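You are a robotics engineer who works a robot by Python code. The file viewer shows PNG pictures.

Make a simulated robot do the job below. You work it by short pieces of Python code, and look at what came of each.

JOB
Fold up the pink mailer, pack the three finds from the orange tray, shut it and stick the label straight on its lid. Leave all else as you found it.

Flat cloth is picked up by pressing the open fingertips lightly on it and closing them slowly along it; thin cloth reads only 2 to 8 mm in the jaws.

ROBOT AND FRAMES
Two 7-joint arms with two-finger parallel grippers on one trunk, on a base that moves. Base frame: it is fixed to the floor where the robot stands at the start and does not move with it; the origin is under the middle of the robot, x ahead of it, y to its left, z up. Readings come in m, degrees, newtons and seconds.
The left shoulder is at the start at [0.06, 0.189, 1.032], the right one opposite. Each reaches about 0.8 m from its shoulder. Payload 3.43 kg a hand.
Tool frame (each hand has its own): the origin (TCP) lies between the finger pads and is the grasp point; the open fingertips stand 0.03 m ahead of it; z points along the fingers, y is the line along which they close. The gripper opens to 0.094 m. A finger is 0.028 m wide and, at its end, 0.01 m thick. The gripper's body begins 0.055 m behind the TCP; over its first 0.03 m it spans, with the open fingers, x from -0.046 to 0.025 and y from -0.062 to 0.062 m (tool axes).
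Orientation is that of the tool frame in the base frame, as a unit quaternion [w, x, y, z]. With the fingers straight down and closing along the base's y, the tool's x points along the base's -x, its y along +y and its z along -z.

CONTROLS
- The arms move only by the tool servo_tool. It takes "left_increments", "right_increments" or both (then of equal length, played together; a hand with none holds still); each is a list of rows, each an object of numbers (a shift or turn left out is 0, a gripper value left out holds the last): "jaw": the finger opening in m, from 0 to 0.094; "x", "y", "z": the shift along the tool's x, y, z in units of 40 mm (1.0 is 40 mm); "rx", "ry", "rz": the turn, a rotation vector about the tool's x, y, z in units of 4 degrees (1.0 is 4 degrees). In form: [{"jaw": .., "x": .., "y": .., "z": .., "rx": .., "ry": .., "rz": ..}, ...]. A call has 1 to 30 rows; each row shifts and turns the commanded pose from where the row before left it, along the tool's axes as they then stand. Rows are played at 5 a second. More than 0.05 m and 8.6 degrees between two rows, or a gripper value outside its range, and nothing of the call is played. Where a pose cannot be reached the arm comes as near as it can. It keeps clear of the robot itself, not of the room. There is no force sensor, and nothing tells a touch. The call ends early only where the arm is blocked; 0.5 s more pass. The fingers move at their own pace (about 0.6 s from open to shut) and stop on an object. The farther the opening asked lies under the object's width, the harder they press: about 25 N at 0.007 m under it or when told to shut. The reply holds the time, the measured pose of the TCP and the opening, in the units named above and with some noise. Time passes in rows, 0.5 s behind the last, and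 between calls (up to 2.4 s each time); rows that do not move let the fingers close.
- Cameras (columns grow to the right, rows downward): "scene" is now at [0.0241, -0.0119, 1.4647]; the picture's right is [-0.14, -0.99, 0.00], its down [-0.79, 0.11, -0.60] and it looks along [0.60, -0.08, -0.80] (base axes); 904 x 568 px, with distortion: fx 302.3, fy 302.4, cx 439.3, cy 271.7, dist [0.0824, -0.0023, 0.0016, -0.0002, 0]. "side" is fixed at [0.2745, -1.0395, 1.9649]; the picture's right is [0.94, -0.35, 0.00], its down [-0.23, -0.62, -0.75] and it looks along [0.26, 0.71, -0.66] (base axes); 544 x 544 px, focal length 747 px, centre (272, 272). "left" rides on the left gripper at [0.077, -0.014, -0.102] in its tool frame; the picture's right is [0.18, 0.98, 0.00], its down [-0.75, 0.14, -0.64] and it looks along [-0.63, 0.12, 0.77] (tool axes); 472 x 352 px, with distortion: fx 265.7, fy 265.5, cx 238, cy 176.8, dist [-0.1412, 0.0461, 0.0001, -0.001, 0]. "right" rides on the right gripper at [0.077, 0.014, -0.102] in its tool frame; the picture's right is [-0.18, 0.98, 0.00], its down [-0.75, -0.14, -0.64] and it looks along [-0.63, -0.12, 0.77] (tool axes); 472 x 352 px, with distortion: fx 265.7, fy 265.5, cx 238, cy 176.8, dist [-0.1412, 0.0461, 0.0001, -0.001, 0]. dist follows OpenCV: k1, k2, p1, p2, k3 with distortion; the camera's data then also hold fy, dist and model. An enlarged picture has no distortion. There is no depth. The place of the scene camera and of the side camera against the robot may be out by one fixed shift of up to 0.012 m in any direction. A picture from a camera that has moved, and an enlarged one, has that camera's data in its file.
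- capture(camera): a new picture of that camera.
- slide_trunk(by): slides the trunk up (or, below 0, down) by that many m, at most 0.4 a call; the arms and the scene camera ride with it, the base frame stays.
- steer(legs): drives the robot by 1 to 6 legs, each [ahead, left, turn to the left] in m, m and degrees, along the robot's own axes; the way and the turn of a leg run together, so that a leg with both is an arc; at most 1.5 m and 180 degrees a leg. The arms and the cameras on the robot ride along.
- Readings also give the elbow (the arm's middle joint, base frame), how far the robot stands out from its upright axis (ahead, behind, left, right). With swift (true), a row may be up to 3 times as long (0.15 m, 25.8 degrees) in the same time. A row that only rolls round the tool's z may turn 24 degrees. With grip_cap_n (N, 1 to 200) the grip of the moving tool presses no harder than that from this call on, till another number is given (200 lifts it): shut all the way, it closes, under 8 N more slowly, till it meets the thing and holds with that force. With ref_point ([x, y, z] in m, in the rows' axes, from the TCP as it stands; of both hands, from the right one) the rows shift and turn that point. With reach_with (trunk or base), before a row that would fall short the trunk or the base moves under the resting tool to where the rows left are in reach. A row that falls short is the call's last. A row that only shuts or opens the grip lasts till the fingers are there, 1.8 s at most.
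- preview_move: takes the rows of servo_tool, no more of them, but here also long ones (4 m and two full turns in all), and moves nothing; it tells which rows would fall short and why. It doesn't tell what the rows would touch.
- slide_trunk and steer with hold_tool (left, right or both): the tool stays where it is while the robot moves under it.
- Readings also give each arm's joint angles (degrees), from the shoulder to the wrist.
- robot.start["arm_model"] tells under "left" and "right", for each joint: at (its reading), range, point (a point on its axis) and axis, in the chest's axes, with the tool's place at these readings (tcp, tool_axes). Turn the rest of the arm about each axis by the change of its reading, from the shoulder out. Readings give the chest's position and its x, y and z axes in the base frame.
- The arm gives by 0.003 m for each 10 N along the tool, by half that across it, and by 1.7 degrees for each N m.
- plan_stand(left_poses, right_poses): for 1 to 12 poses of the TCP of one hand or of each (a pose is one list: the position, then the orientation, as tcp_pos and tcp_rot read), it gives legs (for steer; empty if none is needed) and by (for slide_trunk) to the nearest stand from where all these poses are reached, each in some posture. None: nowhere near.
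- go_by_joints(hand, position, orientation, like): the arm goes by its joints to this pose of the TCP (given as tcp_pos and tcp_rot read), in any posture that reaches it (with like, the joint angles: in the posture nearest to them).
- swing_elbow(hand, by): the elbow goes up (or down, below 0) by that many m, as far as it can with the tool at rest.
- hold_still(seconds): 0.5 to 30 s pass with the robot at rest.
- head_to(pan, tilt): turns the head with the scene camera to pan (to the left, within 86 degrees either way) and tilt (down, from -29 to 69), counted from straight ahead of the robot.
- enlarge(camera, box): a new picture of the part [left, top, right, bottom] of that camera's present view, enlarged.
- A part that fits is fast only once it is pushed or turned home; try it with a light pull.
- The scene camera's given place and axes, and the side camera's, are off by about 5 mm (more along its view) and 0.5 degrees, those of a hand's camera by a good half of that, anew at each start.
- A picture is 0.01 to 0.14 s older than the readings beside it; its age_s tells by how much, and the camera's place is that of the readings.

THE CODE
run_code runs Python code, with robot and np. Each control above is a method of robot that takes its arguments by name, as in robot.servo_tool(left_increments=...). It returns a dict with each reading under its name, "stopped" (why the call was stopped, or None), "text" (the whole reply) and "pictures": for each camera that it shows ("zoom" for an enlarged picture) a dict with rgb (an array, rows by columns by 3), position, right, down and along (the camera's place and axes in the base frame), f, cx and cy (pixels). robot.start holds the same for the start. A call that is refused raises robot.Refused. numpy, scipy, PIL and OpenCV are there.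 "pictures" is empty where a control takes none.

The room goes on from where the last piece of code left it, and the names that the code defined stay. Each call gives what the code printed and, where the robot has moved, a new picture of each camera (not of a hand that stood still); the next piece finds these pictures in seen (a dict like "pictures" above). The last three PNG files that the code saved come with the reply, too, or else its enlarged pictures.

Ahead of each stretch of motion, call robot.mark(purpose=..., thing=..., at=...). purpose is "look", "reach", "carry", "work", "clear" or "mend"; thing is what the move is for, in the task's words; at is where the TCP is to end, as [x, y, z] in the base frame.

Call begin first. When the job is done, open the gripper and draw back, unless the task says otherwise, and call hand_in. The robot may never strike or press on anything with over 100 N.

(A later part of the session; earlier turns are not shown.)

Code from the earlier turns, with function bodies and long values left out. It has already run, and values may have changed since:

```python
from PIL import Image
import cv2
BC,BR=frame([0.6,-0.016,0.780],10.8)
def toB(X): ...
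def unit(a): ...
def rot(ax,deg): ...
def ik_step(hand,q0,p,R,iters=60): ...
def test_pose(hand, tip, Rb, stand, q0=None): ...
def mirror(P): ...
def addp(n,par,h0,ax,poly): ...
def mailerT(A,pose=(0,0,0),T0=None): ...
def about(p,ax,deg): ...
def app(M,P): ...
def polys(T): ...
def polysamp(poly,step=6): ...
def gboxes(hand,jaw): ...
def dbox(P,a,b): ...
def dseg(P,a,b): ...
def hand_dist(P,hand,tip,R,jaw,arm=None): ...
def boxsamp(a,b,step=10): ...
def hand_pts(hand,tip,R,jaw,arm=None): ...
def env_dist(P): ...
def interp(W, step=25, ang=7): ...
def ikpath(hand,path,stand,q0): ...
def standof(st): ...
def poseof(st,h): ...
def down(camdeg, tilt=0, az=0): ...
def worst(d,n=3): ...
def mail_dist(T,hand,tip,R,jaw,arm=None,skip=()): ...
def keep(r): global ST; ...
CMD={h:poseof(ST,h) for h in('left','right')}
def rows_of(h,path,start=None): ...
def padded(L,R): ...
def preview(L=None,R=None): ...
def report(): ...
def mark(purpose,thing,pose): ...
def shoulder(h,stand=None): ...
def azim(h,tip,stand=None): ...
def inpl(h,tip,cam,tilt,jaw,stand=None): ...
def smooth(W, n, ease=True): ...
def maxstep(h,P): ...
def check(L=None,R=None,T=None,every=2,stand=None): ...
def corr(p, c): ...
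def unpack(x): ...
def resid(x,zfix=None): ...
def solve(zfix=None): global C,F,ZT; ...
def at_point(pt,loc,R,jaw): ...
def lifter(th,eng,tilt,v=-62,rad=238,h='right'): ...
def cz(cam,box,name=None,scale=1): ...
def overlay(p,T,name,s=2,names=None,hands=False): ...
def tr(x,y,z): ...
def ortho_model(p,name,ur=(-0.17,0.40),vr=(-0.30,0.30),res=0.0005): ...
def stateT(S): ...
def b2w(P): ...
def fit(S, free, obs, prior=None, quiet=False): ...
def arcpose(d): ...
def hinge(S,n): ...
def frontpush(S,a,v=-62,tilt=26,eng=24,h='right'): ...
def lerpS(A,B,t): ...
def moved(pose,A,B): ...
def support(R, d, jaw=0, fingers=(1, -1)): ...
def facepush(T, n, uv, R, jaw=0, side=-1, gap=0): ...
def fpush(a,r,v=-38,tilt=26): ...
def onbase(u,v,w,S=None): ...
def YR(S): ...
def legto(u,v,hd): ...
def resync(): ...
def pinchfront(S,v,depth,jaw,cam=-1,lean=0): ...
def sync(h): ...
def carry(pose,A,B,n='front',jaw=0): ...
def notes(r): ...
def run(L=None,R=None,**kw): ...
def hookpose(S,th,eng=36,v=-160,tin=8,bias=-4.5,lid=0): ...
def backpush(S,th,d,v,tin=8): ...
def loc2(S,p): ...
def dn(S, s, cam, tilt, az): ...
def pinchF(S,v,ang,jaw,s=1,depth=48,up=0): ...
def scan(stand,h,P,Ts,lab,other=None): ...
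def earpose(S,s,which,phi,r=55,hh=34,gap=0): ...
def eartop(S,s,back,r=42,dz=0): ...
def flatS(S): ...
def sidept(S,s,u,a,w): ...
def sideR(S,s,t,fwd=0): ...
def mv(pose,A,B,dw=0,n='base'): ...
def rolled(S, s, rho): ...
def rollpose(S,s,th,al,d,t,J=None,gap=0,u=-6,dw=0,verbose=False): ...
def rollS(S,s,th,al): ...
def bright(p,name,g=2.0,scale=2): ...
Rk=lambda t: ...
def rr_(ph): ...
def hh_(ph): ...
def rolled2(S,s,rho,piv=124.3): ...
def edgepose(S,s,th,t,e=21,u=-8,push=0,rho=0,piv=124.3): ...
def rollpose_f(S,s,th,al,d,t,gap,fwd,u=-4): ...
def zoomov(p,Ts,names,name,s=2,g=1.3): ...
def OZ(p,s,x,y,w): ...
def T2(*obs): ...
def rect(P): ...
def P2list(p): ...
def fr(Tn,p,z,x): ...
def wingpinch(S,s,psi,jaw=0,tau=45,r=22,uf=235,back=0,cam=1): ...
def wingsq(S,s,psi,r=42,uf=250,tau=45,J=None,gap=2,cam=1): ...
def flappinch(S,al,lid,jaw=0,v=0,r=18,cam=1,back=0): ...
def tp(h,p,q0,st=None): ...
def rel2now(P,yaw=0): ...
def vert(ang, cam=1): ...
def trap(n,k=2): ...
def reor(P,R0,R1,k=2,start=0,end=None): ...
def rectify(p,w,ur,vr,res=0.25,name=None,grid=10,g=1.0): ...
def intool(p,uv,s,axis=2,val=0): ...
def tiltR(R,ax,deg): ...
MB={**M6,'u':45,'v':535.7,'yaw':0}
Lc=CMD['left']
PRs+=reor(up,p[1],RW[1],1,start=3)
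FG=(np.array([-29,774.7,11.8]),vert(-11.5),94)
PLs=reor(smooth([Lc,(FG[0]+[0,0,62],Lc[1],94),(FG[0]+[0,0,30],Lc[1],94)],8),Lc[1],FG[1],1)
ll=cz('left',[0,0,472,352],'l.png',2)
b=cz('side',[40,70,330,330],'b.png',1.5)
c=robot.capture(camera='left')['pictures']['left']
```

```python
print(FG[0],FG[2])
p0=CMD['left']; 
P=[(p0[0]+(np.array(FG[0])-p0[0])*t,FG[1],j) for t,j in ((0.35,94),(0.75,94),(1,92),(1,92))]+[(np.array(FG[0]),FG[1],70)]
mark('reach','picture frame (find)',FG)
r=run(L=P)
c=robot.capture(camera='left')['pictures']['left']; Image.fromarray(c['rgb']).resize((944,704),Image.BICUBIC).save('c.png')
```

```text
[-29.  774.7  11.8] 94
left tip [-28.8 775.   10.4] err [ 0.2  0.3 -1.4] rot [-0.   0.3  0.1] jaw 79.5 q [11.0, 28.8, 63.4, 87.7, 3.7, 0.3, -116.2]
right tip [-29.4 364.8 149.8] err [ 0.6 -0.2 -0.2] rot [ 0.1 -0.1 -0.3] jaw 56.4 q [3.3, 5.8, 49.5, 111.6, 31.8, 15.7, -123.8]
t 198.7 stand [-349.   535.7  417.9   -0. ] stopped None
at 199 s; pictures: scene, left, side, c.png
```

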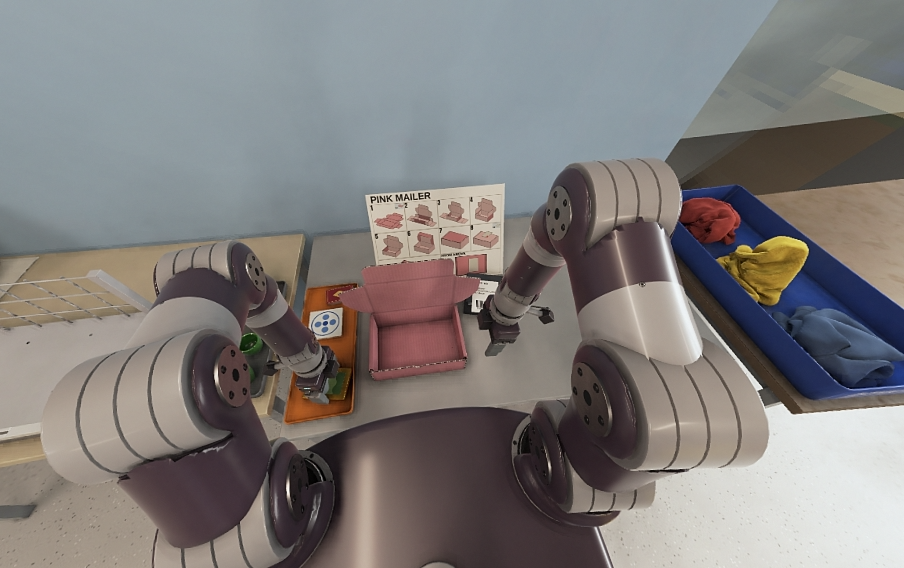

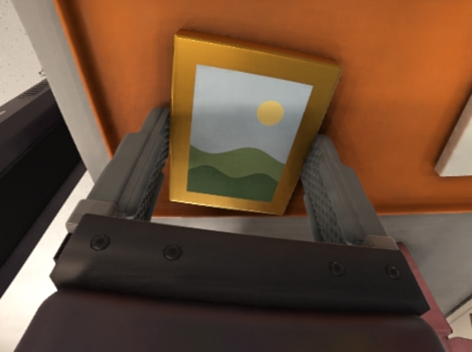

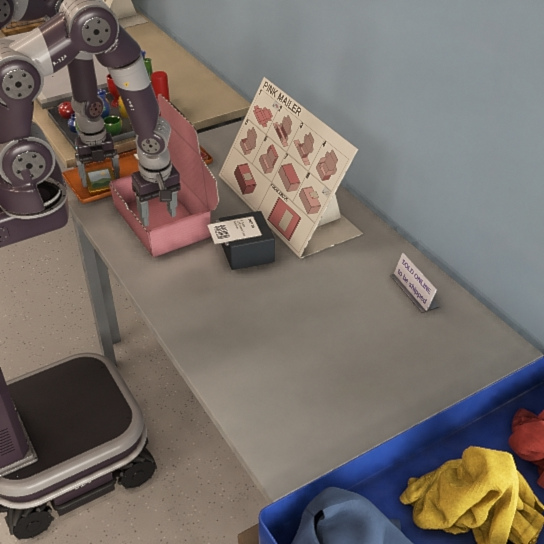

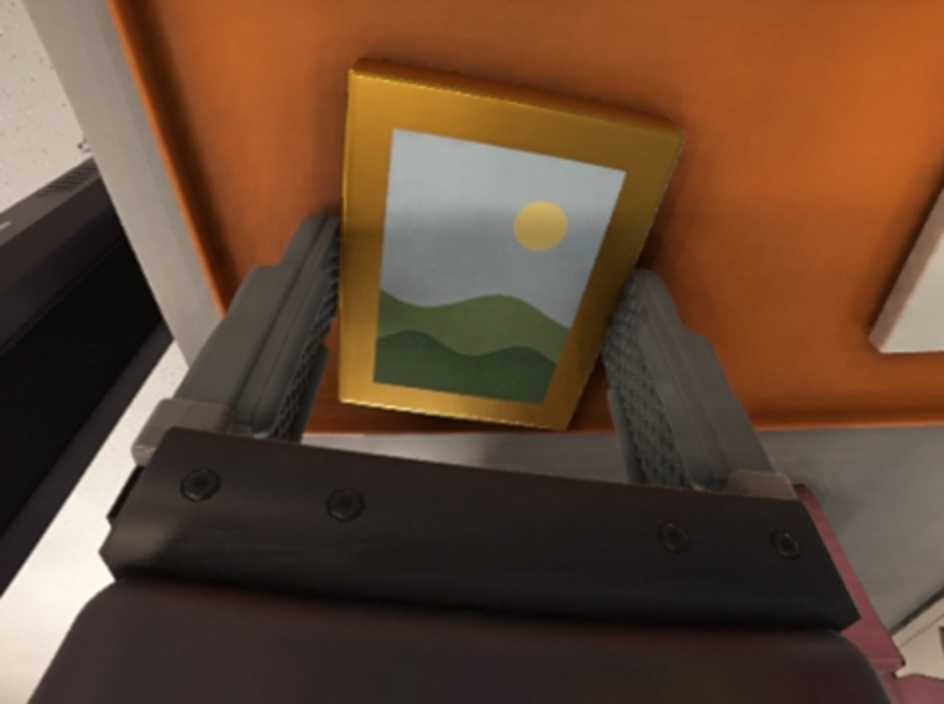

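```python
r=robot.capture(camera='left'); print([k for k in r.keys()]); print(r.get('left_opening'))
TM=stateT(MB)
RV0=vert(0)
p0=CMD['left']
FP=(np.array([42,535.7-50,4.2]),RV0,70)
W=[p0,(p0[0]+[0,0,45],p0[1],70),(np.array([-15,755,104]),vert(-9),70),(np.array([15,650,112]),vert(-4),70),(np.array([36,530,95]),vert(0),70),(np.array([42,490,55]),RV0,70),(np.array([42,485.7,20]),RV0,70)]
P=smooth(W,15)+[(np.array([42,485.7,10]),RV0,70),(np.array([42,485.7,5]),RV0,70)]
pr=CMD['right']
IK=check(L=P,T=TM,every=1)
for p in P: print(p[0].round(0))
```

```text
['stopped', 'text', 'taken', 'pictures']
None
left maxstep (np.float64(49.0), np.float64(2.0))
 0 | L [  11   27   61   92    1    0 -113] e0 tray:14 spL/bbox:77 outL/bbox:77 | R outR/f-:80 spR/f-:80 | hh wrist:327
 1 | L [  11   25   60   95   -2    1 -111] e0 tray:29 spL/bbox:86 outL/bbox:86 | R outR/f-:80 spR/f-:80 | hh elb:327
 2 | L [  11   22   57   99   -1    2 -112] e0 tray:48 outL/F+:92 spL/F+:92 | R outR/f-:80 spR/f-:80 | hh elb:325
 3 | L [   9   17   54  103    0    6 -109] e0 tray:77 spL/f+:88 outL/f+:88 | R outR/f-:80 spR/f-:80 | hh elb:316
 4 | L [   5   15   52  104    0    9 -104] e0 tray:95 outL/f+:76 spL/f+:76 | R outR/f-:80 spR/f-:80 | hh elb:301
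 5 | L [ -2  16  50 103   0  11 -95] e0 tray:99 outL/f+:49 spL/f+:49 | R outR/f-:80 spR/f-:80 | hh bbox:272
 6 | L [-10  18  48 101   0  13 -84] e0 tray:104 outL/f+:32 spL/f+:32 | R outR/f-:80 spR/f-:80 | hh bbox:226
 7 | L [-18  22  45  97   0  16 -75] e0 table:111 spL/f-:34 inL/f-:34 | R outR/f-:80 spR/f-:80 | hh bbox:181
 8 | L [-25  26  43  92   0  19 -67] e0 table:106 front/f-:35 flap/body:39 | R outR/f-:80 spR/f-:80 | hh bbox:137
 9 | L [-29  30  41  87   0  21 -61] e0 table:98 flap/body:34 lid/body:34 | R outR/f-:80 spR/f-:80 | hh bbox:101
10 | L [-33  35  39  83   0  23 -57] e0 table:86 lid/body:30 flap/body:30 | R outR/f-:80 spR/f-:80 | hh bbox:78
11 | L [-35  41  38  78   0  23 -55] e0 table:64 lid/body:27 flap/wrist:30 | R outR/f-:80 spR/f-:80 | hh wrist:63
12 | L [-35  44  38  76   0  22 -55] e0 table:47 lid/body:27 flap/wrist:30 | R outR/f-:80 spR/f-:80 | hh wrist:56
13 | L [-36  47  38  74   0  21 -54] e0 table:33 lid/body:28 front/F-:29 | R outR/f-:80 spR/f-:80 | hh wrist:52
14 | L [-36  49  37  73   0  21 -54] e0 table:20 base/f+:19 lid/body:28 | R outR/f-:80 spR/f-:80 | hh wrist:50
15 | L [-36  51  37  72   0  20 -54] e0 table:10 base/f+:9 lid/body:28 | R outR/f-:80 spR/f-:80 | hh wrist:50
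16 | L [-36  52  37  71   0  20 -54] e0 table:5 base/f+:4 front/body:28 | R outR/f-:80 spR/f-:80 | hh wrist:51
[-29. 775.  24.]
[-29. 775.  39.]
[-29. 775.  58.]
[-23. 768.  87.]
[-13. 750. 105.]
[ -1. 717. 109.]
[ 11. 669. 112.]
[ 20. 624. 111.]
[ 28. 579. 106.]
[ 34. 542.  98.]
[ 39. 513.  86.]
[ 42. 494.  64.]
[ 42. 488.  47.]
[ 42. 486.  33.]
[ 42. 486.  20.]
[ 42. 486.  10.]
[ 42. 486.   5.]
at 199 s; pictures: none, as the robot has not moved
```

```python
P[-1]=(np.array([42,485.7,4.8]),RV0,70)
mark('carry','picture frame (find) into the mailer',P[-1])
r=run(L=P)
a=cz('scene',[280,240,500,425],'a.png',1.3)
```

```text
left tip [ 43.1 487.2  10.2] err [1.1 1.5 5.4] rot [ 0.1  0.2 -0.1] jaw 79.5 q [-35.3, 49.5, 42.0, 66.7, 0.4, 22.0, -55.3]
right tip [-29.2 364.5 149.8] err [ 0.8 -0.5 -0.2] rot [ 0.2 -0.2 -0.3] jaw 56.4 q [3.3, 5.9, 49.5, 111.4, 31.7, 15.7, -123.8]
t 202.5 stand [-352.3  535.3  418.4    0. ] stopped None
at 203 s; pictures: scene, left, side, a.png
```

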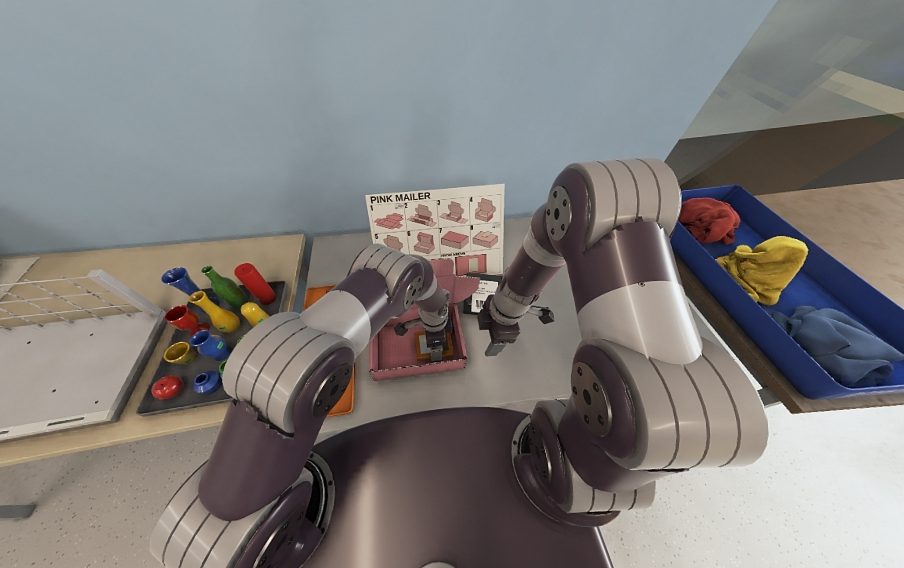

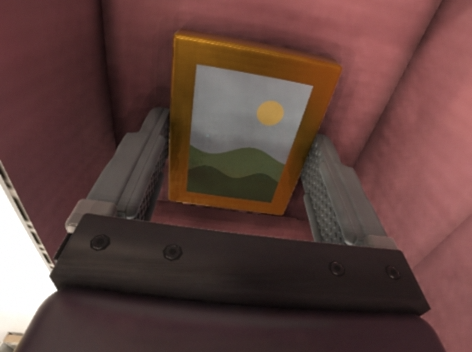

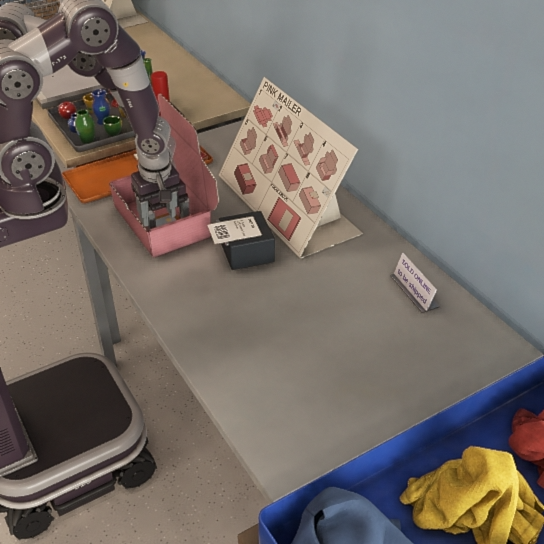

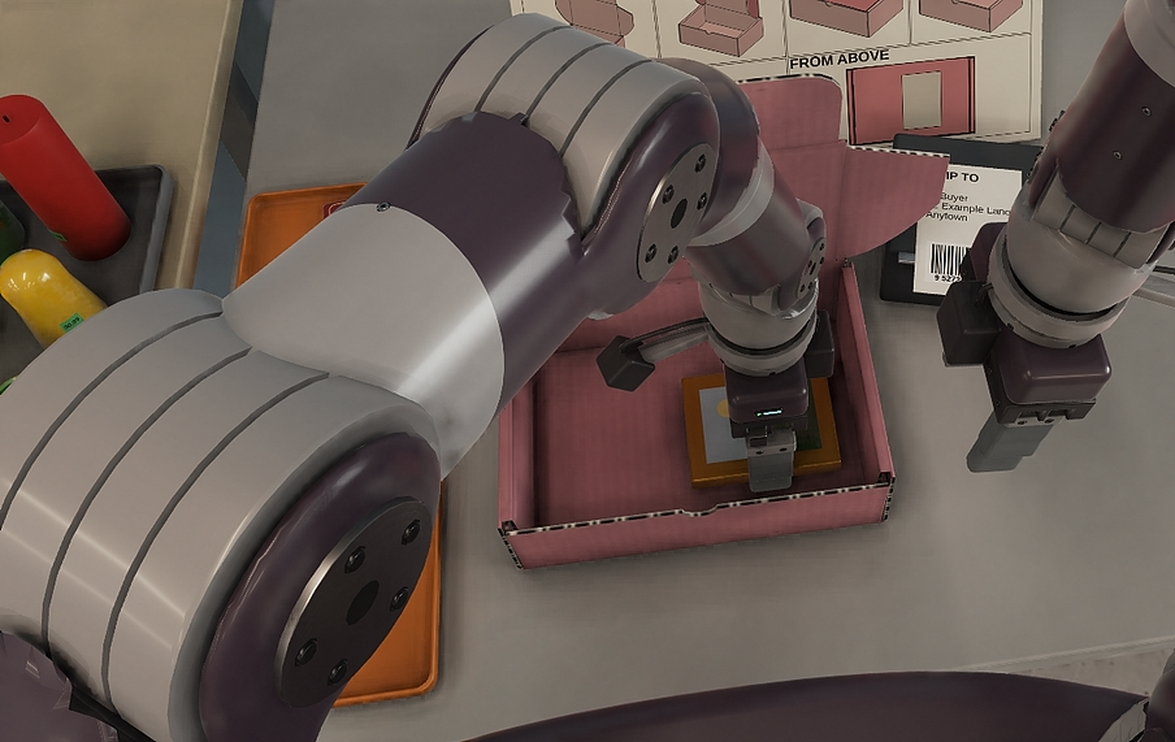

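```python
r=robot.capture(camera='left'); c=r['pictures']['left']; print(r['text'][:600])
def tipfromcam(c,h):
    A=np.stack([c['right'],c['down'],c['along']],1)
    s=-1 if h=='left' else 1
    At=np.array([[-s*0.18,0.98,0],[-0.75,-s*0.14,-0.64],[-0.63,-s*0.12,0.77]]).T
    u,_,vt=np.linalg.svd(A@np.linalg.inv(At)); R=u@vt
    tcp=c['position']-R@np.array([0.077,s*0.014,-0.102])
    R=BR.T@R
    return toB(tcp)+30*R[:,2]
print(tipfromcam(c,'left'), toB(c['position']))
print(ST['text'][:1500])
```

```text
taken
[ 40.822  486.7162  10.3697] [ 27.6366 563.808  142.4   ]
clock: 202.5
left_tcp_pos: [0.5512, 0.4706, 0.8202]
left_tcp_rot: [-0.002, 0.638, 0.77, -0.001]
left_opening: 0.0795
left_joint angles: [-35.3, 49.5, 42.0, 66.7, 0.4, 22.0, -55.3]
left_elbow: [0.4302, 0.5249, 1.2632]
right_tcp_pos: [0.5037, 0.3323, 0.9595]
right_tcp_rot: [-0.047, 0.767, -0.638, -0.054]
right_opening: 0.0564
right_joint angles: [3.3, 5.9, 49.5, 111.4, 31.7, 15.7, -123.8]
right_elbow: [0.4149, 0.29, 1.4183]
left joints allow a turn about the tool's z of: [110.0, -220.0]
trunk travel left (down, up): [-0.777, 0.213]
robot x, y, heading: [0.1528, 0.442, 10.9]
stands out: [0.45, 0.263, 0.28, 0.294]
chest position: [0.1536, 0.4438, 1.1984]
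chest axes: [[0.9823, 0.1874, 0.0], [-0.1874, 0.9823, 0.0002], [0.0, -0.0002, 1.0]]
head pan, tilt: [-8.0, 52.7]
at 203 s; pictures: none, as the robot has not moved
```

```python
print(C.keys())
z=cz('left',[0,0,472,352],None)
print(z['rgb'].shape,z['f'])
zb=dict(z); zb['rgb']=np.clip((z['rgb']/255.)**0.7*1.5*255,0,255).astype(np.uint8)
overlay(zb,TM,'c.png',1,['base','front','back'])
Image.fromarray(zb['rgb']).save('d.png')
b=cz('side',[90,150,230,270],'b.png',1.2)
```

```text
dict_keys(['left', 'right', 'scene', 'side'])
(351, 472, 3) 235.4
at 203 s; pictures: c.png, d.png, b.png
```

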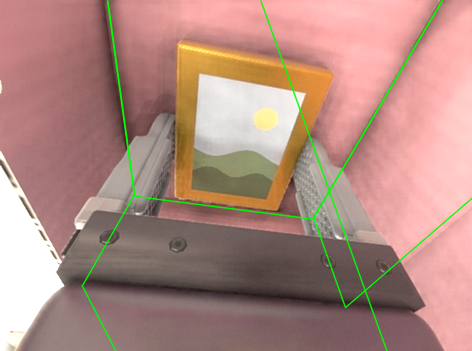

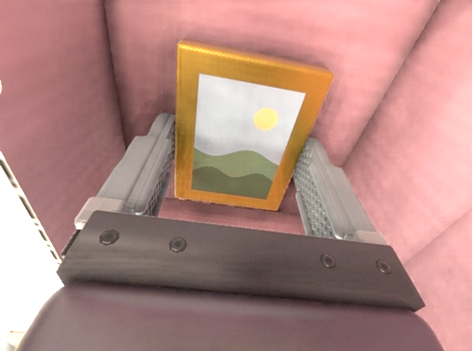

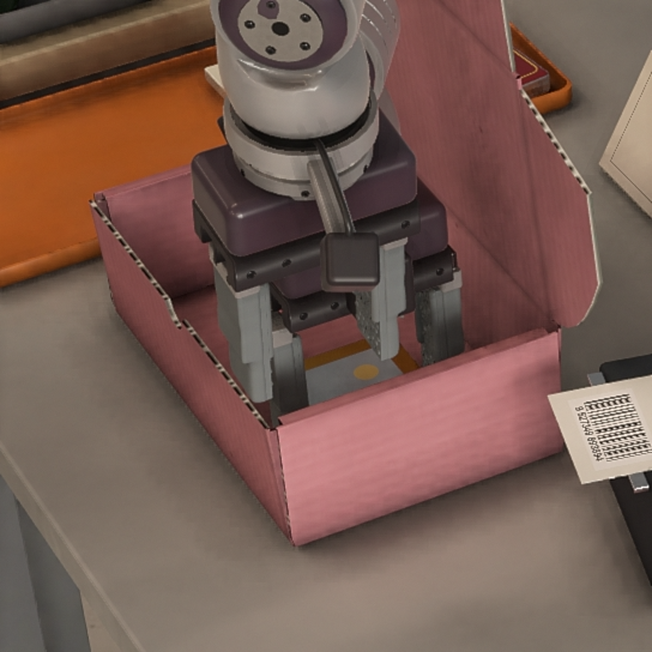

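```python
c=robot.capture(camera='left')['pictures']['left']
K=np.array([[265.7,0,238],[0,265.5,176.8],[0,0,1]]);D=np.array([-0.1412,0.0461,0.0001,-0.001,0])
cc=corr(c,C['left'])
A=np.stack([cc['right'],cc['down'],cc['along']],1); A=BR.T@A; o=toB(cc['position'])
tipn,Rn,_=poseof(ST,'left'); print(tipn,o)
# camera in the tool frame (origin tip)
At=Rn.T@A; ot=Rn.T@(o-tipn)
def rays(px):
    n=cv2.undistortPoints(np.array(px,float).reshape(-1,1,2),K,D).reshape(-1,2)
    return np.c_[n,np.ones(len(n))]@At.T
g=rays(np.array([(349,71),(681,137),(567,430),(339,402)])/2)
p=rays(np.array([(369,43),(644,97),(555,369),(353,343)])/2)
for ztop in(-14,-11,-8,-5,-2):
    X=ot+g*((ztop-ot[2])/g[:,2])[:,None]
    Y=ot+p*((ztop+30.9-ot[2])/p[:,2])[:,None]
    f=lambda X:[round(float(np.linalg.norm(X[i]-X[(i+1)%4])),1) for i in range(4)]
    print(ztop,f(X),f(Y),X.mean(0).round(1),Y.mean(0).round(1))
z=cz('left',[150,10,370,110],'d.png',1.5)
```

```text
[ 43.1214 487.1795  10.2003] [ 26.9447 566.5993 143.2917]
-14 [73.7, 98.2, 75.3, 98.7] [73.9, 99.5, 75.7, 100.2] [  3.3  -1.6 -14. ] [ 3.5 -2.5 16.9]
-11 [75.6, 100.6, 77.2, 101.2] [75.4, 101.4, 77.2, 102.2] [  1.4  -1.3 -11. ] [ 1.9 -2.2 19.9]
-8 [77.5, 103.1, 79.1, 103.7] [76.9, 103.4, 78.7, 104.2] [-0.5 -0.9 -8. ] [ 0.4 -2.  22.9]
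-5 [79.3, 105.6, 81.0, 106.2] [78.4, 105.4, 80.3, 106.2] [-2.5 -0.5 -5. ] [-1.1 -1.7 25.9]
-2 [81.2, 108.1, 82.9, 108.7] [79.8, 107.4, 81.8, 108.2] [-4.4 -0.1 -2. ] [-2.6 -1.4 28.9]
at 203 s; pictures: d.png
```

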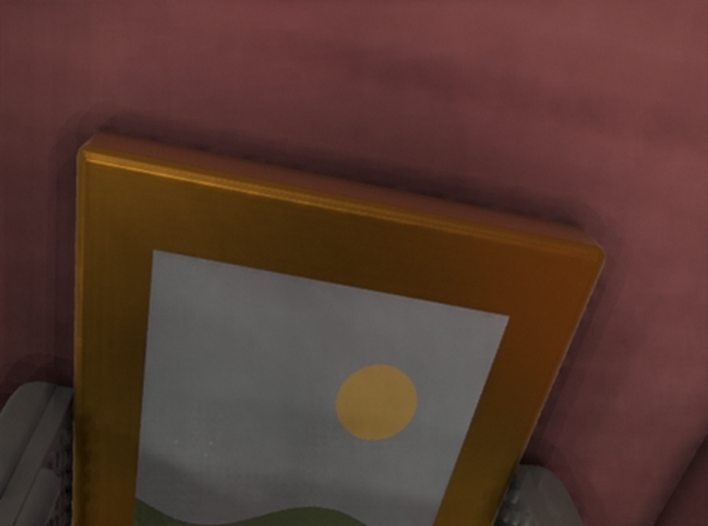

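```python
RT=vert(7.3)
P=[(np.array([42,485.7,9]),RV0,70),(np.array([42,485.7,9.5]),RV0,70),(np.array([42,485.7,10]),RV0,92)]
W=[P[-1],(np.array([42,487,55]),RV0,92),(np.array([36,530,98]),RV0,90),(np.array([20,640,108]),vert(1),85),(np.array([25,765,100]),vert(3),78),(np.array([100,805,85]),vert(5),72),(np.array([200,790,70]),RT,70),(np.array([250,765,52]),RT,70)]
P2=smooth(W,19)
IK=check(L=P+P2,T=TM,every=1)
print([tuple(p[0].round(0)) for p in P2][:3])
```

```text
left maxstep (np.float64(53.2), np.float64(1.1))
 0 | L [-35  50  42  67   0  22 -55] e0 table:9 base/f+:8 front/F-:28 | R outR/f-:80 spR/f-:80 | hh wrist:50
 1 | L [-35  50  42  67   0  22 -55] e0 table:10 base/f+:8 front/F-:28 | R outR/f-:80 spR/f-:80 | hh wrist:50
 2 | L [-35  50  41  67   0  22 -55] e0 table:10 base/f+:9 front/F-:17 | R outR/f-:80 spR/f-:80 | hh wrist:50
 3 | L [-35  47  41  69   0  22 -55] e0 table:24 front/F-:18 base/f+:23 | R outR/f-:80 spR/f-:80 | hh wrist:51
 4 | L [-35  45  41  71   0  23 -55] e0 table:39 front/F-:19 lid/F+:23 | R outR/f-:80 spR/f-:80 | hh wrist:53
 5 | L [-35  42  41  73   0  24 -55] e0 table:56 front/F-:20 lid/F+:23 | R outR/f-:80 spR/f-:80 | hh wrist:56
 6 | L [-34  37  41  77   0  25 -56] e0 table:77 front/f-:24 lid/F+:24 | R outR/f-:80 spR/f-:80 | hh wrist:67
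 7 | L [-31  32  42  83   0  24 -59] e0 table:96 front/f-:27 lid/F+:28 | R outR/f-:80 spR/f-:80 | hh bbox:85
 8 | L [-27  28  44  87   0  21 -62] e0 table:102 front/f-:28 lid/F+:33 | R outR/f-:80 spR/f-:80 | hh bbox:113
 9 | L [-22  24  46  92   0  18 -68] e0 table:107 front/f-:29 lid/F+:42 | R outR/f-:80 spR/f-:80 | hh bbox:154
10 | L [-14  21  47  96   0  16 -75] e0 table:108 outL/f+:29 spL/f+:29 | R outR/f-:80 spR/f-:80 | hh bbox:200
11 | L [ -5  20  48  98   0  14 -83] e0 tray:96 outL/f-:35 spL/f-:35 | R outR/f-:80 spR/f-:80 | hh bbox:253
12 | L [  4  22  47  97   0  14 -92] e0 tray:92 wingL/body:45 spL/f-:76 | R outR/f-:80 spR/f-:80 | hh elb:300
13 | L [ 10  25  46  94   0  16 -96] e0 tray:86 wingL/body:53 lid/bbox:107 | R outR/f-:80 spR/f-:80 | hh elb:323
14 | L [ 12  34  41  83   0  22 -97] e0 tray:78 wingL/bbox:44 lid/bbox:112 | R outR/f-:80 spR/f-:80 | hh elb:337
15 | L [ 11  42  36  75   0  28 -95] e0 tray:71 wingL/bbox:41 lid/bbox:109 | R outR/f-:80 spR/f-:80 | hh elb:337
16 | L [  9  49  31  67   0  33 -93] e0 tray:67 wingL/bbox:38 lid/bbox:104 | R outR/f-:80 spR/f-:80 | hh elb:335
17 | L [  8  56  25  61   0  38 -91] e0 candle:56 wingL/body:47 lid/bbox:106 | R outR/f-:80 spR/f-:80 | hh elb:331
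18 | L [  7  62  20  56   0  42 -90] e0 candle:50 wingL/body:52 lid/bbox:112 | R outR/f-:80 spR/f-:80 | hh elb:328
19 | L [  6  68  15  53   0  45 -89] e0 tray:52 wingL/body:59 flap/fore:110 | R outR/f-:80 spR/f-:80 | hh elb:324
20 | L [  5  73  10  50   0  47 -88] e0 tray:47 wingL/body:67 flap/fore:104 | R outR/f-:80 spR/f-:80 | hh elb:320
21 | L [  4  78   5  48   0  49 -87] e0 tray:42 wingL/body:75 flap/fore:98 | R outR/f-:80 spR/f-:80 | hh elb:316
[(np.float64(42.0), np.float64(486.0), np.float64(24.0)), (np.float64(42.0), np.float64(486.0), np.float64(39.0)), (np.float64(42.0), np.float64(487.0), np.float64(56.0))]
at 203 s; pictures: none, as the robot has not moved
```

```python
W=[P[-1],(np.array([42,487,55]),RV0,92),(np.array([36,530,98]),RV0,90),(np.array([20,640,108]),vert(1),85),(np.array([30,760,100]),vert(3),78),(np.array([100,800,82]),vert(5),72),(np.array([185,792,62]),RT,70)]
P2=smooth(W,18)
print(maxstep('left',P+P2))
mark('clear','picture frame (find)',P2[3])
r=run(L=P+P2[:5]) if False else None
mark('reach','red tin (find)',(np.array([250,765,12]),RT,70))
r=run(L=P+P2)
h1=corr(robot.capture(camera='left')['pictures']['left'],C['left']); Image.fromarray(h1['rgb']).resize((1416,1056),Image.BICUBIC).save('c.png')
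a=cz('scene',[280,240,500,425],'a.png',1.3)
```

```text
(np.float64(48.5), np.float64(0.9))
left tip [185.6 792.   61.9] err [ 0.6 -0.  -0.1] rot [ 0.2  0.1 -0.1] jaw 70.8 q [8.0, 53.9, 30.9, 57.8, -0.2, 37.3, -90.6]
right tip [-27.8 365.5 149.5] err [ 2.2  0.5 -0.5] rot [ 0.1 -0.1 -0.3] jaw 56.4 q [3.3, 5.6, 49.5, 111.7, 31.8, 15.6, -123.9]
t 207.3 stand [-349.6  535.2  418.4   -0. ] stopped None
at 207 s; pictures: scene, left, side, c.png, a.png
```

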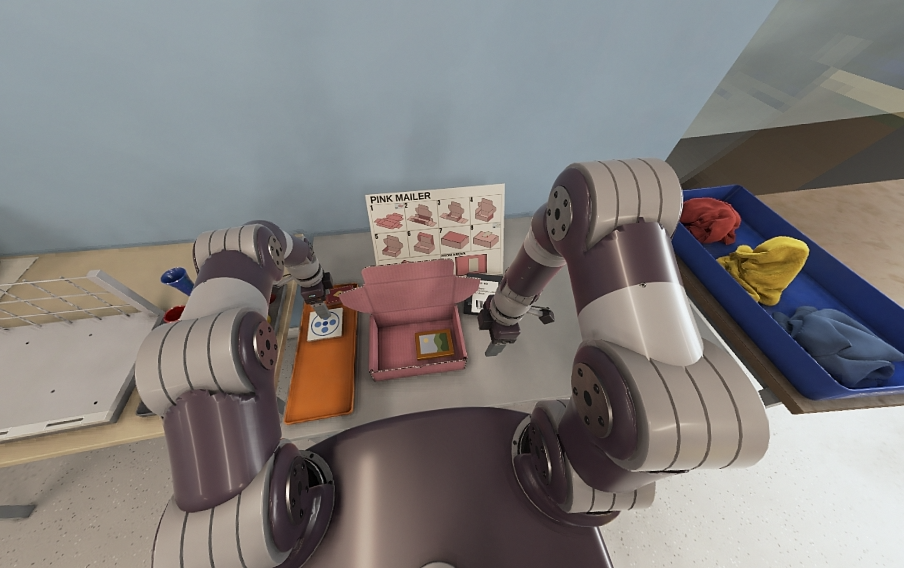

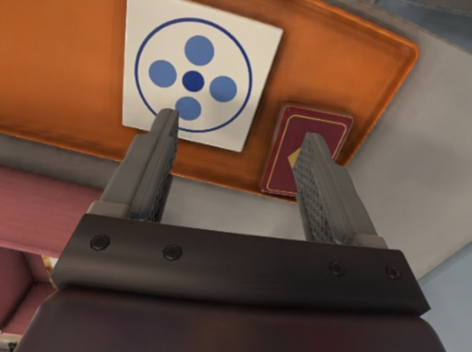

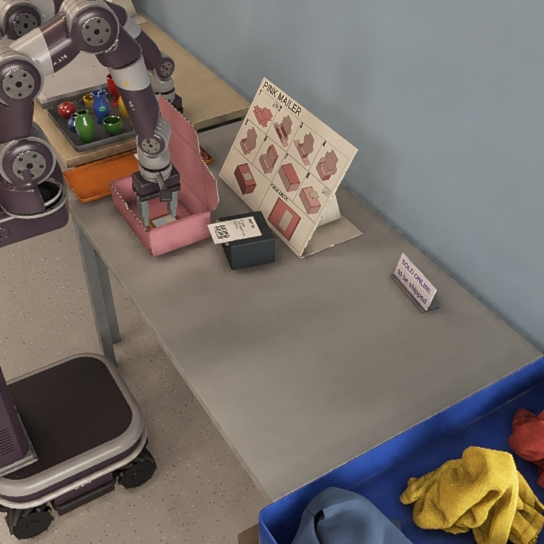

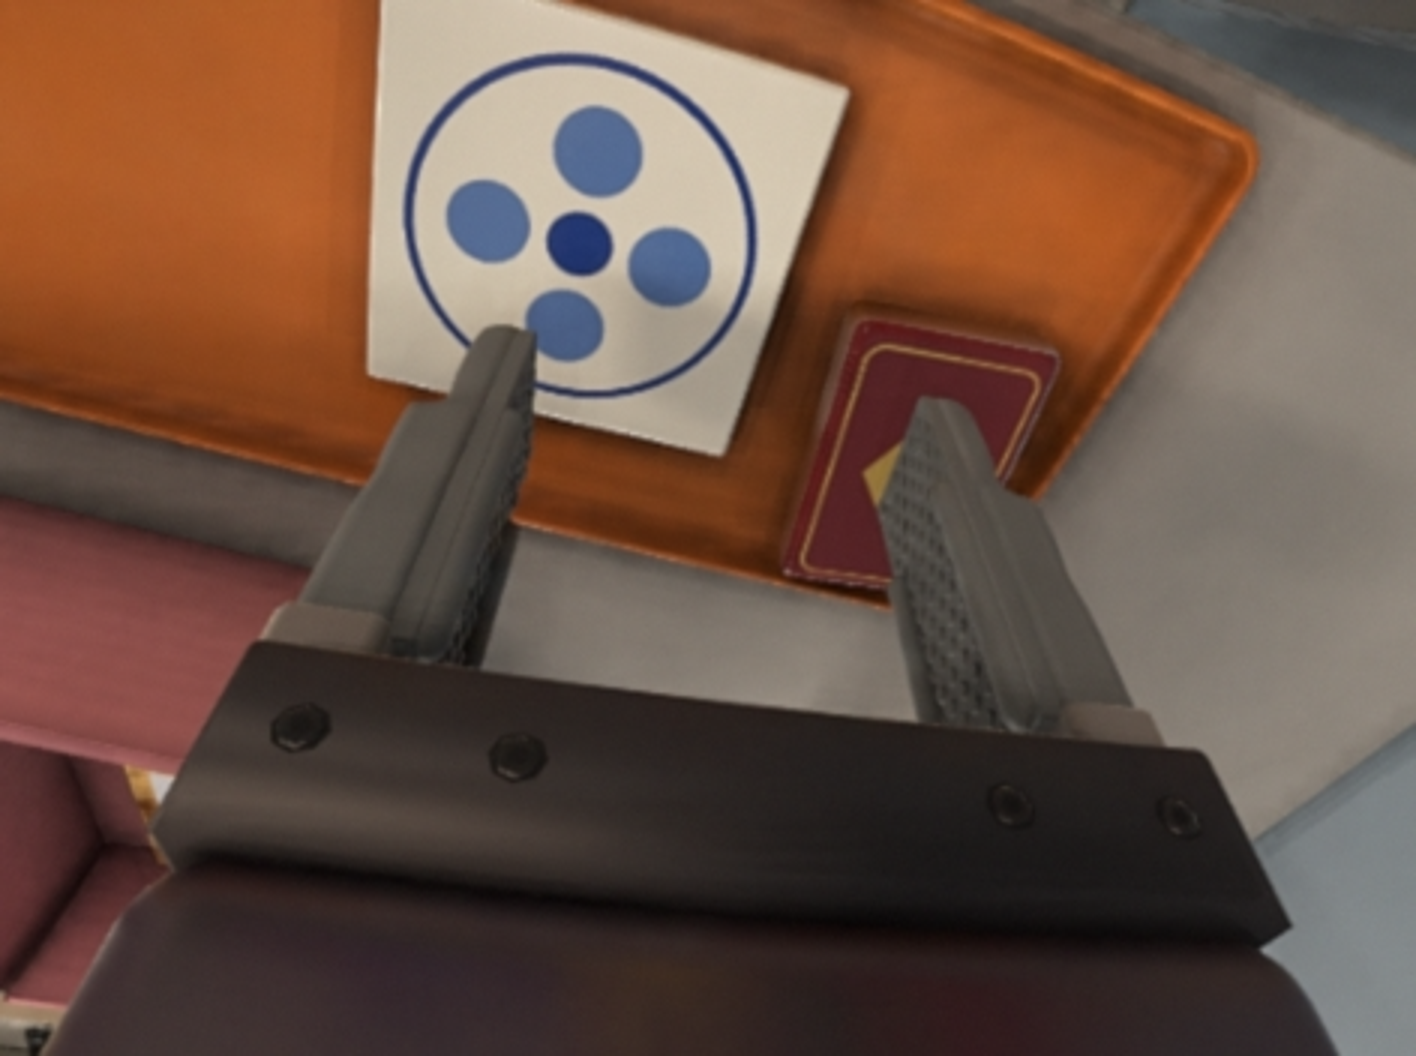

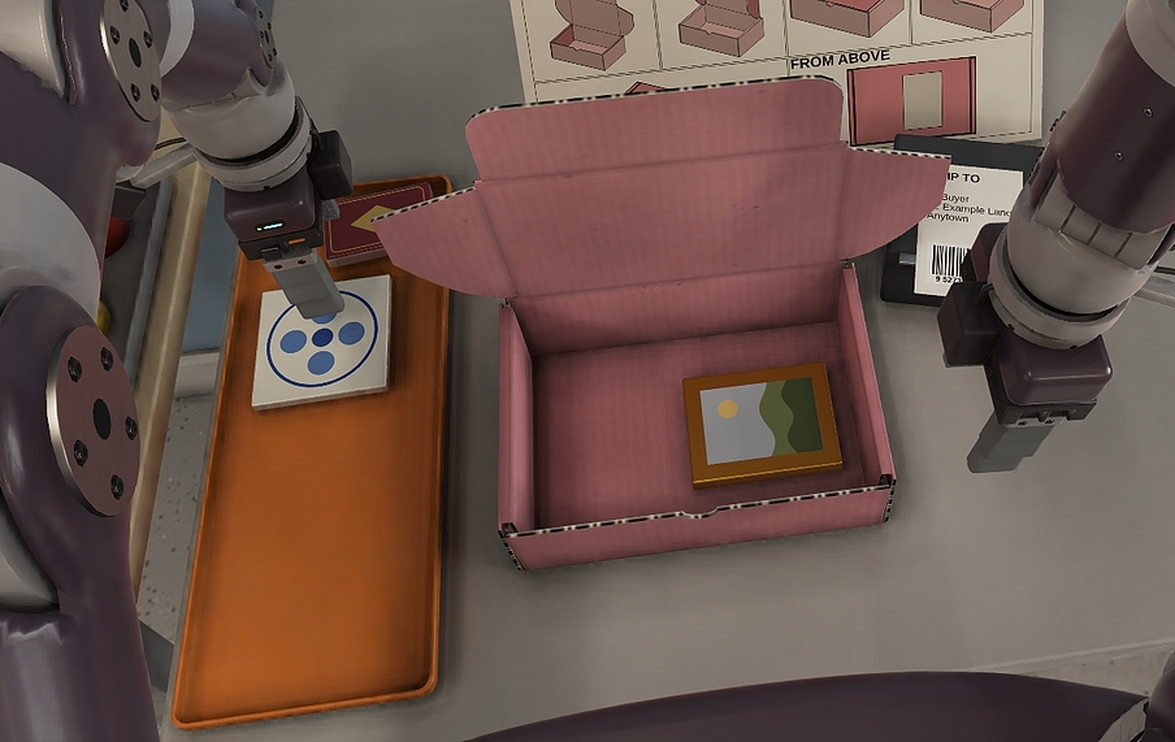

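```python
def hray(p,x,y,s):
    n=cv2.undistortPoints(np.array([[[x/s,y/s]]],float),K,D).ravel()
    d=n[0]*p['right']+n[1]*p['down']+p['along']; return toB(p['position']),unit(BR.T@d)
def zray(p,x,y,s):
    d=(x/s-p['cx'])/p['f']*p['right']+(y/s-p['cy'])/p['f']*p['down']+p['along']; return toB(p['position']),unit(BR.T@d)
def meet(*rs):
    A=sum(np.eye(3)-np.outer(d,d) for o,d in rs);b=sum((np.eye(3)-np.outer(d,d))@o for o,d in rs);X=np.linalg.solve(A,b)
    return X.round(1),[round(float(np.linalg.norm(np.cross(X-o,d))),1) for o,d in rs]
def atw(r,w): o,d=r; return (o+d*(w-o[2])/d[2]).round(1)
pairs={'NR':((368,374),(388,387)),'FR':((722,456),(391,277)),'FL':((849,91),(262,293)),'C':((579,243),(322,337))}
for k,(p,q) in pairs.items(): print(k,meet(hray(h1,*p,3),zray(a,*q,1.3)),[atw(hray(h1,*p,3),w)[:2] for w in(12,16,20)],atw(zray(a,*q,1.3),12)[:2])
for k,p in {'NL':(852,314),'FL':(1063,348),'NR':(781,573)}.items(): print('tin',k,[atw(hray(h1,*p,3),w)[:2] for w in(13,17,21)])
for k,p in {'rimR1':(100,415),'rimR2':(700,565),'rimB1':(1200,255),'rimB2':(1060,470),'rimL':(1100,62)}.items(): print(k,[atw(hray(h1,*p,3),w)[:2] for w in(3,10,15)])
z1=cz('left',[240,10,440,220],'d.png',2)
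z2=cz('scene',[295,278,375,350],'b.png',2)
```

```text
NR (array([105.5, 750. ,  15. ]), [0.4, 0.4]) [array([104.9, 747.6]), array([106.2, 750.3]), array([107.4, 752.9])] [106.7 751.1]
FR (array([199.9, 752.8,  14.7]), [1.5, 1.5]) [array([201.8, 750.1]), array([201. , 752.7]), array([200.1, 755.3])] [199.9 753.9]
FL (array([197.3, 848.6,  15.8]), [1.0, 1.0]) [array([198.9, 847.5]), array([198.1, 847.9]), array([197.3, 848.4])] [198.8 850.6]
C (array([151.7, 800. ,  17.4]), [0.4, 0.4]) [array([151.6, 797.6]), array([151.9, 799.2]), array([152.1, 800.7])] [154.5 802. ]
tin NL [array([219.1, 800.5]), array([217.8, 802. ]), array([216.6, 803.5])]
tin FL [array([274.6, 809.6]), array([272.2, 810.9]), array([269.7, 812.2])]
tin NR [array([232.5, 714.5]), array([231. , 717.9]), array([229.4, 721.3])]
rimR1 [array([ 21.2, 704.4]), array([ 26.3, 710.4]), array([ 30. , 714.7])]
rimR2 [array([210. , 701.5]), array([208.3, 707.6]), array([207. , 711.9])]
rimB1 [array([301.2, 841.6]), array([296.2, 842.6]), array([292.5, 843.3])]
rimB2 [array([302.5, 770.8]), array([297.4, 774.3]), array([293.8, 776.9])]
rimL [array([251.2, 871. ]), array([247.9, 870.9]), array([245.6, 870.9])]
at 207 s; pictures: d.png, b.png
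```

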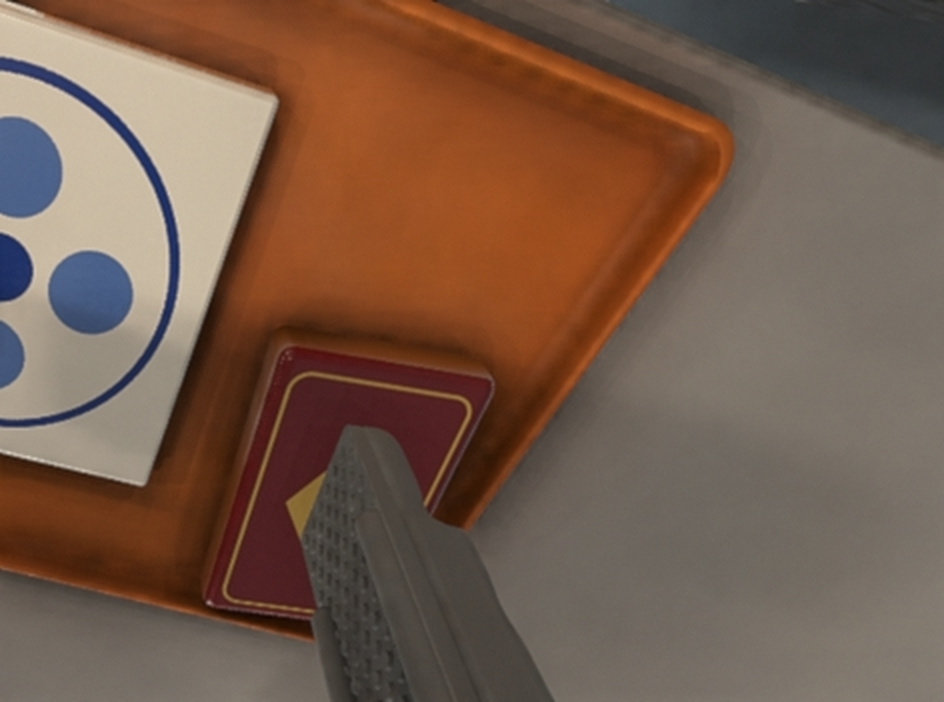

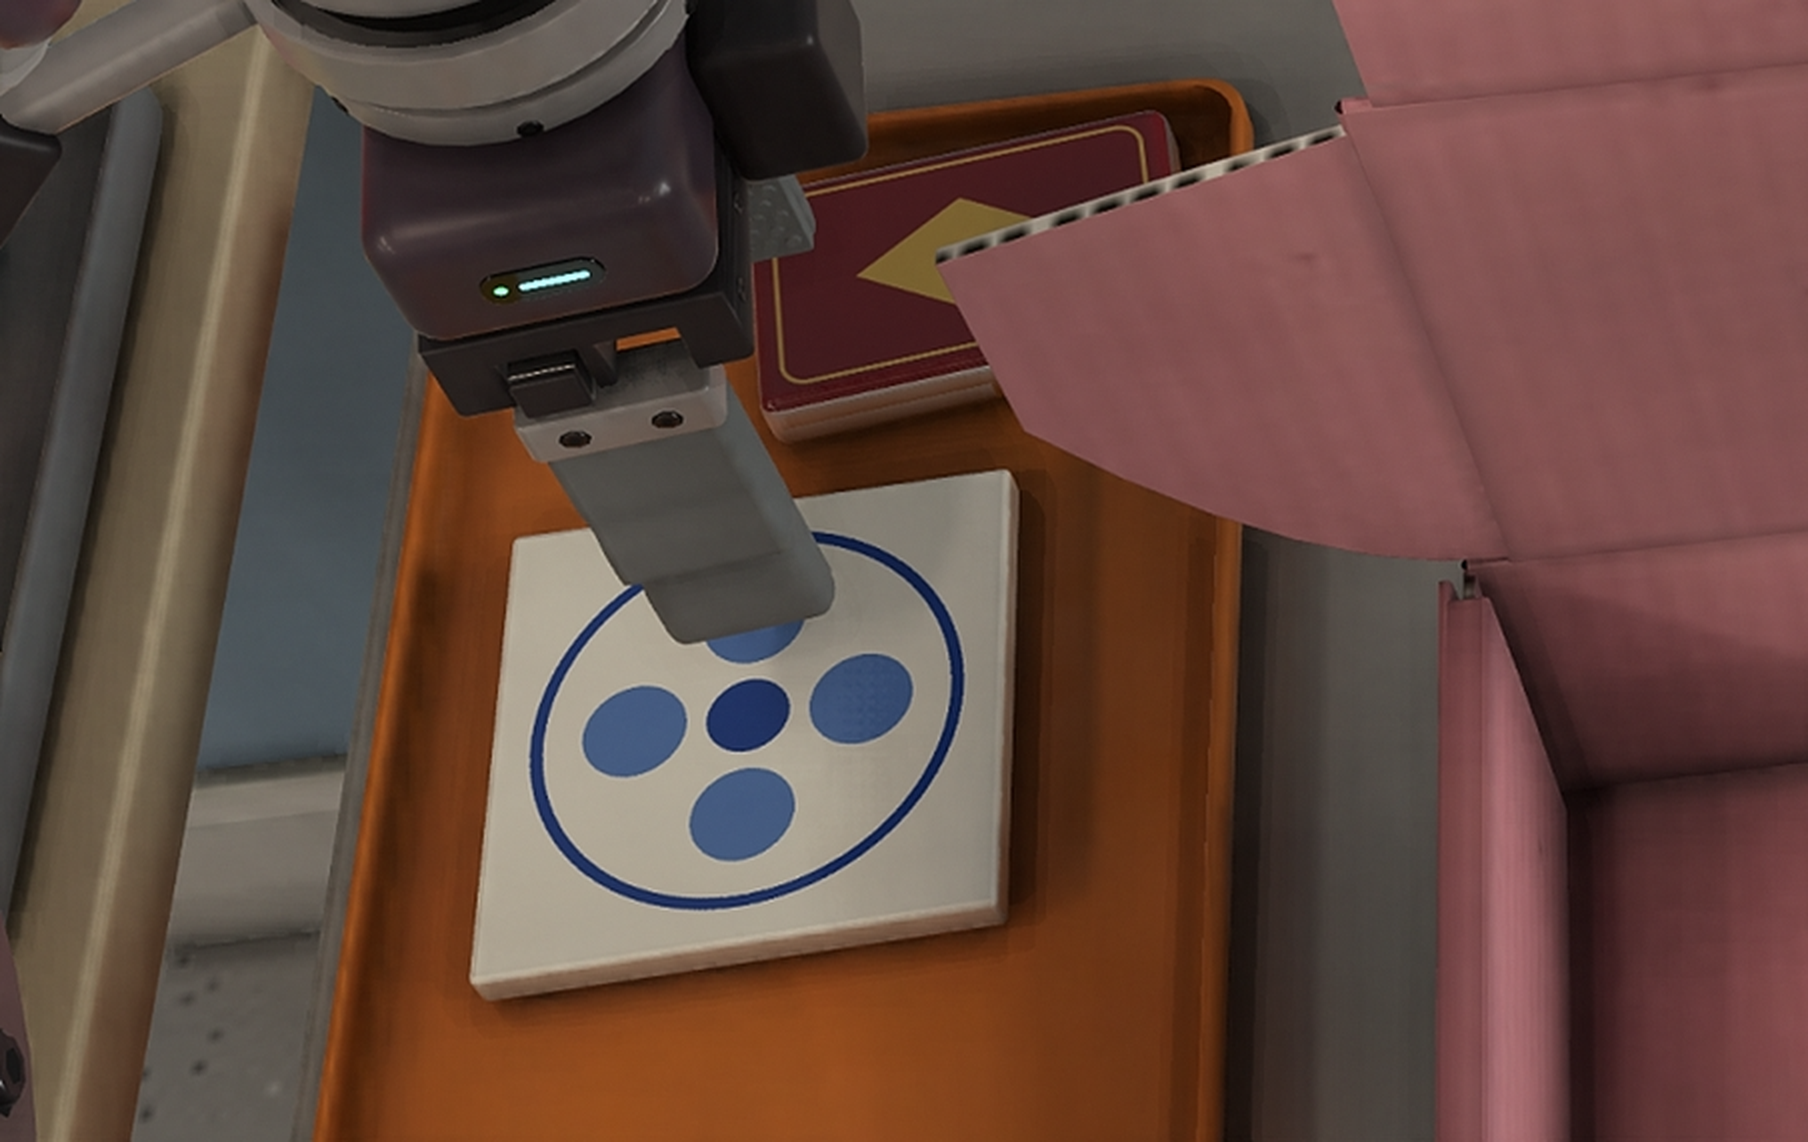

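```python
for k,(x,y) in {'Rout':(1243,600),'Rout2':(1226,1100),'Rin':(1222,600),'Rfoot':(1185,600),'Bout':(1000,99),'Bin':(1000,107),'Lout':(365,800),'Lout2':(318,1130)}.items():
    print(k,[atw(zray(z2,x,y,2),w)[:2] for w in(4,10,15,20)])
for k,(x,y) in {'Rout':(100,590),'Bout':(640,295),'Bin':(625,290),'Bfoot':(590,275),'Lout':(600,62),'Lfoot':(570,95),'tinNLtop':(283,346),'tinNLbot':(279,329),'tinFLtop':(494,378),'tinFLbot':(485,362)}.items():
    print('h',k,[atw(zray(z1,x,y,2),w)[:2] for w in(4,10,15,20)])
for k,(x,y) in {'tinNLtop':(762,412),'tinNLbot':(778,444),'tinFRtop':(1163,110),'tileNLtop':(471,982),'tileNLbot':(484,1001),'tileFRtop':(1010,469),'tileFRbot':(1020,487),'line_NL':(790,381),'dia_L':(856,274)}.items():
    print('s',k,[atw(zray(z2,x,y,2),w)[:2] for w in(4,8,12,16,20)])
print(meet(zray(z2,856,274,2),zray(z1,352,422,2)))
print(meet(zray(z2,786,378,2),zray(z1,296,375,2)))
print(meet(zray(z2,1009,470,2),zray(z1,146,486,2)))
print(meet(zray(z2,513,539,2),zray(z1,277,97,2)))
print(gboxes('left',60))
```

```text
Rout [array([171.4, 710.8]), array([167.8, 709.4]), array([164.9, 708.3]), array([161.9, 707.2])]
Rout2 [array([ 67. , 711.1]), array([ 64.2, 709.8]), array([ 61.8, 708.6]), array([ 59.5, 707.5])]
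Rin [array([171.9, 714.8]), array([168.4, 713.5]), array([165.4, 712.3]), array([162.4, 711.2])]
Rfoot [array([172.9, 722. ]), array([169.3, 720.6]), array([166.4, 719.4]), array([163.4, 718.2])]
Bout [array([299.4, 764.6]), array([294.9, 762.9]), array([291.1, 761.4]), array([287.4, 760. ])]
Bin [array([297.3, 764.5]), array([292.8, 762.7]), array([289.1, 761.3]), array([285.4, 759.9])]
Lout [array([150.2, 874.9]), array([146.8, 872.4]), array([143.9, 870.3]), array([141.1, 868.2])]
Lout2 [array([ 83.4, 874.4]), array([ 80.4, 871.9]), array([ 78. , 869.8]), array([ 75.6, 867.7])]
h Rout [array([202.5, 702.4]), array([201.2, 707.7]), array([200.2, 712. ]), array([199.2, 716.4])]
h Bout [array([301.6, 834.5]), array([297.2, 835.6]), array([293.5, 836.4]), array([289.9, 837.3])]
h Bin [array([297.3, 834.4]), array([293. , 835.5]), array([289.5, 836.4]), array([286. , 837.3])]
h Bfoot [array([286.8, 835. ]), array([282.9, 836. ]), array([279.7, 836.9]), array([276.4, 837.8])]
h Lout [array([260.6, 872.4]), array([257.5, 872.3]), array([254.9, 872.2]), array([252.4, 872.1])]
h Lfoot [array([258.5, 865.6]), array([255.4, 865.7]), array([252.9, 865.7]), array([250.4, 865.8])]
h tinNLtop [array([224.2, 796.3]), array([222.3, 798.6]), array([220.6, 800.5]), array([219. , 802.4])]
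h tinNLbot [array([221.4, 800.2]), array([219.5, 802.3]), array([218. , 804.1]), array([216.4, 805.9])]
h tinFLtop [array([280.3, 804.7]), array([276.6, 806.7]), array([273.6, 808.4]), array([270.5, 810.1])]
h tinFLbot [array([275.6, 807.9]), array([272. , 809.8]), array([269. , 811.4]), array([266.1, 813. ])]
s tinNLtop [array([227.7, 807.6]), array([225.1, 806.2]), array([222.4, 804.9]), array([219.8, 803.5]), array([217.2, 802.1])]
s tinNLbot [array([219.7, 803.8]), array([217.1, 802.4]), array([214.5, 801.1]), array([211.9, 799.8]), array([209.3, 798.4])]
s tinFRtop [array([291.9, 730.5]), array([289. , 729.5]), array([286. , 728.5]), array([283. , 727.5]), array([280.1, 726.5])]
s tileNLtop [array([109.3, 850.4]), array([107.2, 848.8]), array([105.2, 847.3]), array([103.1, 845.7]), array([101. , 844.1])]
s tileNLbot [array([105.1, 847.6]), array([103., 846.]), array([101. , 844.5]), array([ 98.9, 842.9]), array([ 96.9, 841.3])]
s tileFRtop [array([207.6, 757.5]), array([205. , 756.4]), array([202.5, 755.3]), array([200. , 754.2]), array([197.4, 753. ])]
s tileFRbot [array([203.1, 755.3]), array([200.6, 754.2]), array([198.1, 753.1]), array([195.5, 752. ]), array([193. , 750.9])]
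s line_NL [array([234.4, 802.6]), array([231.7, 801.3]), array([229.1, 800. ]), array([226.4, 798.6]), array([223.7, 797.3])]
s dia_L [array([258.8, 791.4]), array([256. , 790.1]), array([253.2, 788.8]), array([250.4, 787.5]), array([247.6, 786.2])]
(array([246.8, 787.1,  17.7]), [2.0, 2.0])
(array([224. , 797.5,  21.6]), [0.5, 0.5])
(array([200.5, 753.9,  16.6]), [1.0, 1.0])
(array([197.4, 848.6,  16.1]), [0.5, 0.5])
{'f+': (array([-14.,  30., -25.]), array([14., 40.,  0.])), 'f-': (array([-14., -40., -25.]), array([ 14., -30.,   0.])), 'F+': (array([-14.,  30., -85.]), array([ 14.,  45., -25.])), 'F-': (array([-14., -45., -85.]), array([ 14., -30., -25.])), 'body': (array([ -25.,  -55., -140.]), array([ 25.,  55., -85.])), 'bbox': (array([ -46.,  -25., -135.]), array([-25.,  25., -95.])), 'cam': (array([  62.,  -32., -165.]), array([ 102.,    4., -122.])), 'brk': (array([  30.,  -24., -175.]), array([  70.,   -4., -145.]))}
at 207 s; pictures: none, as the robot has not moved
```

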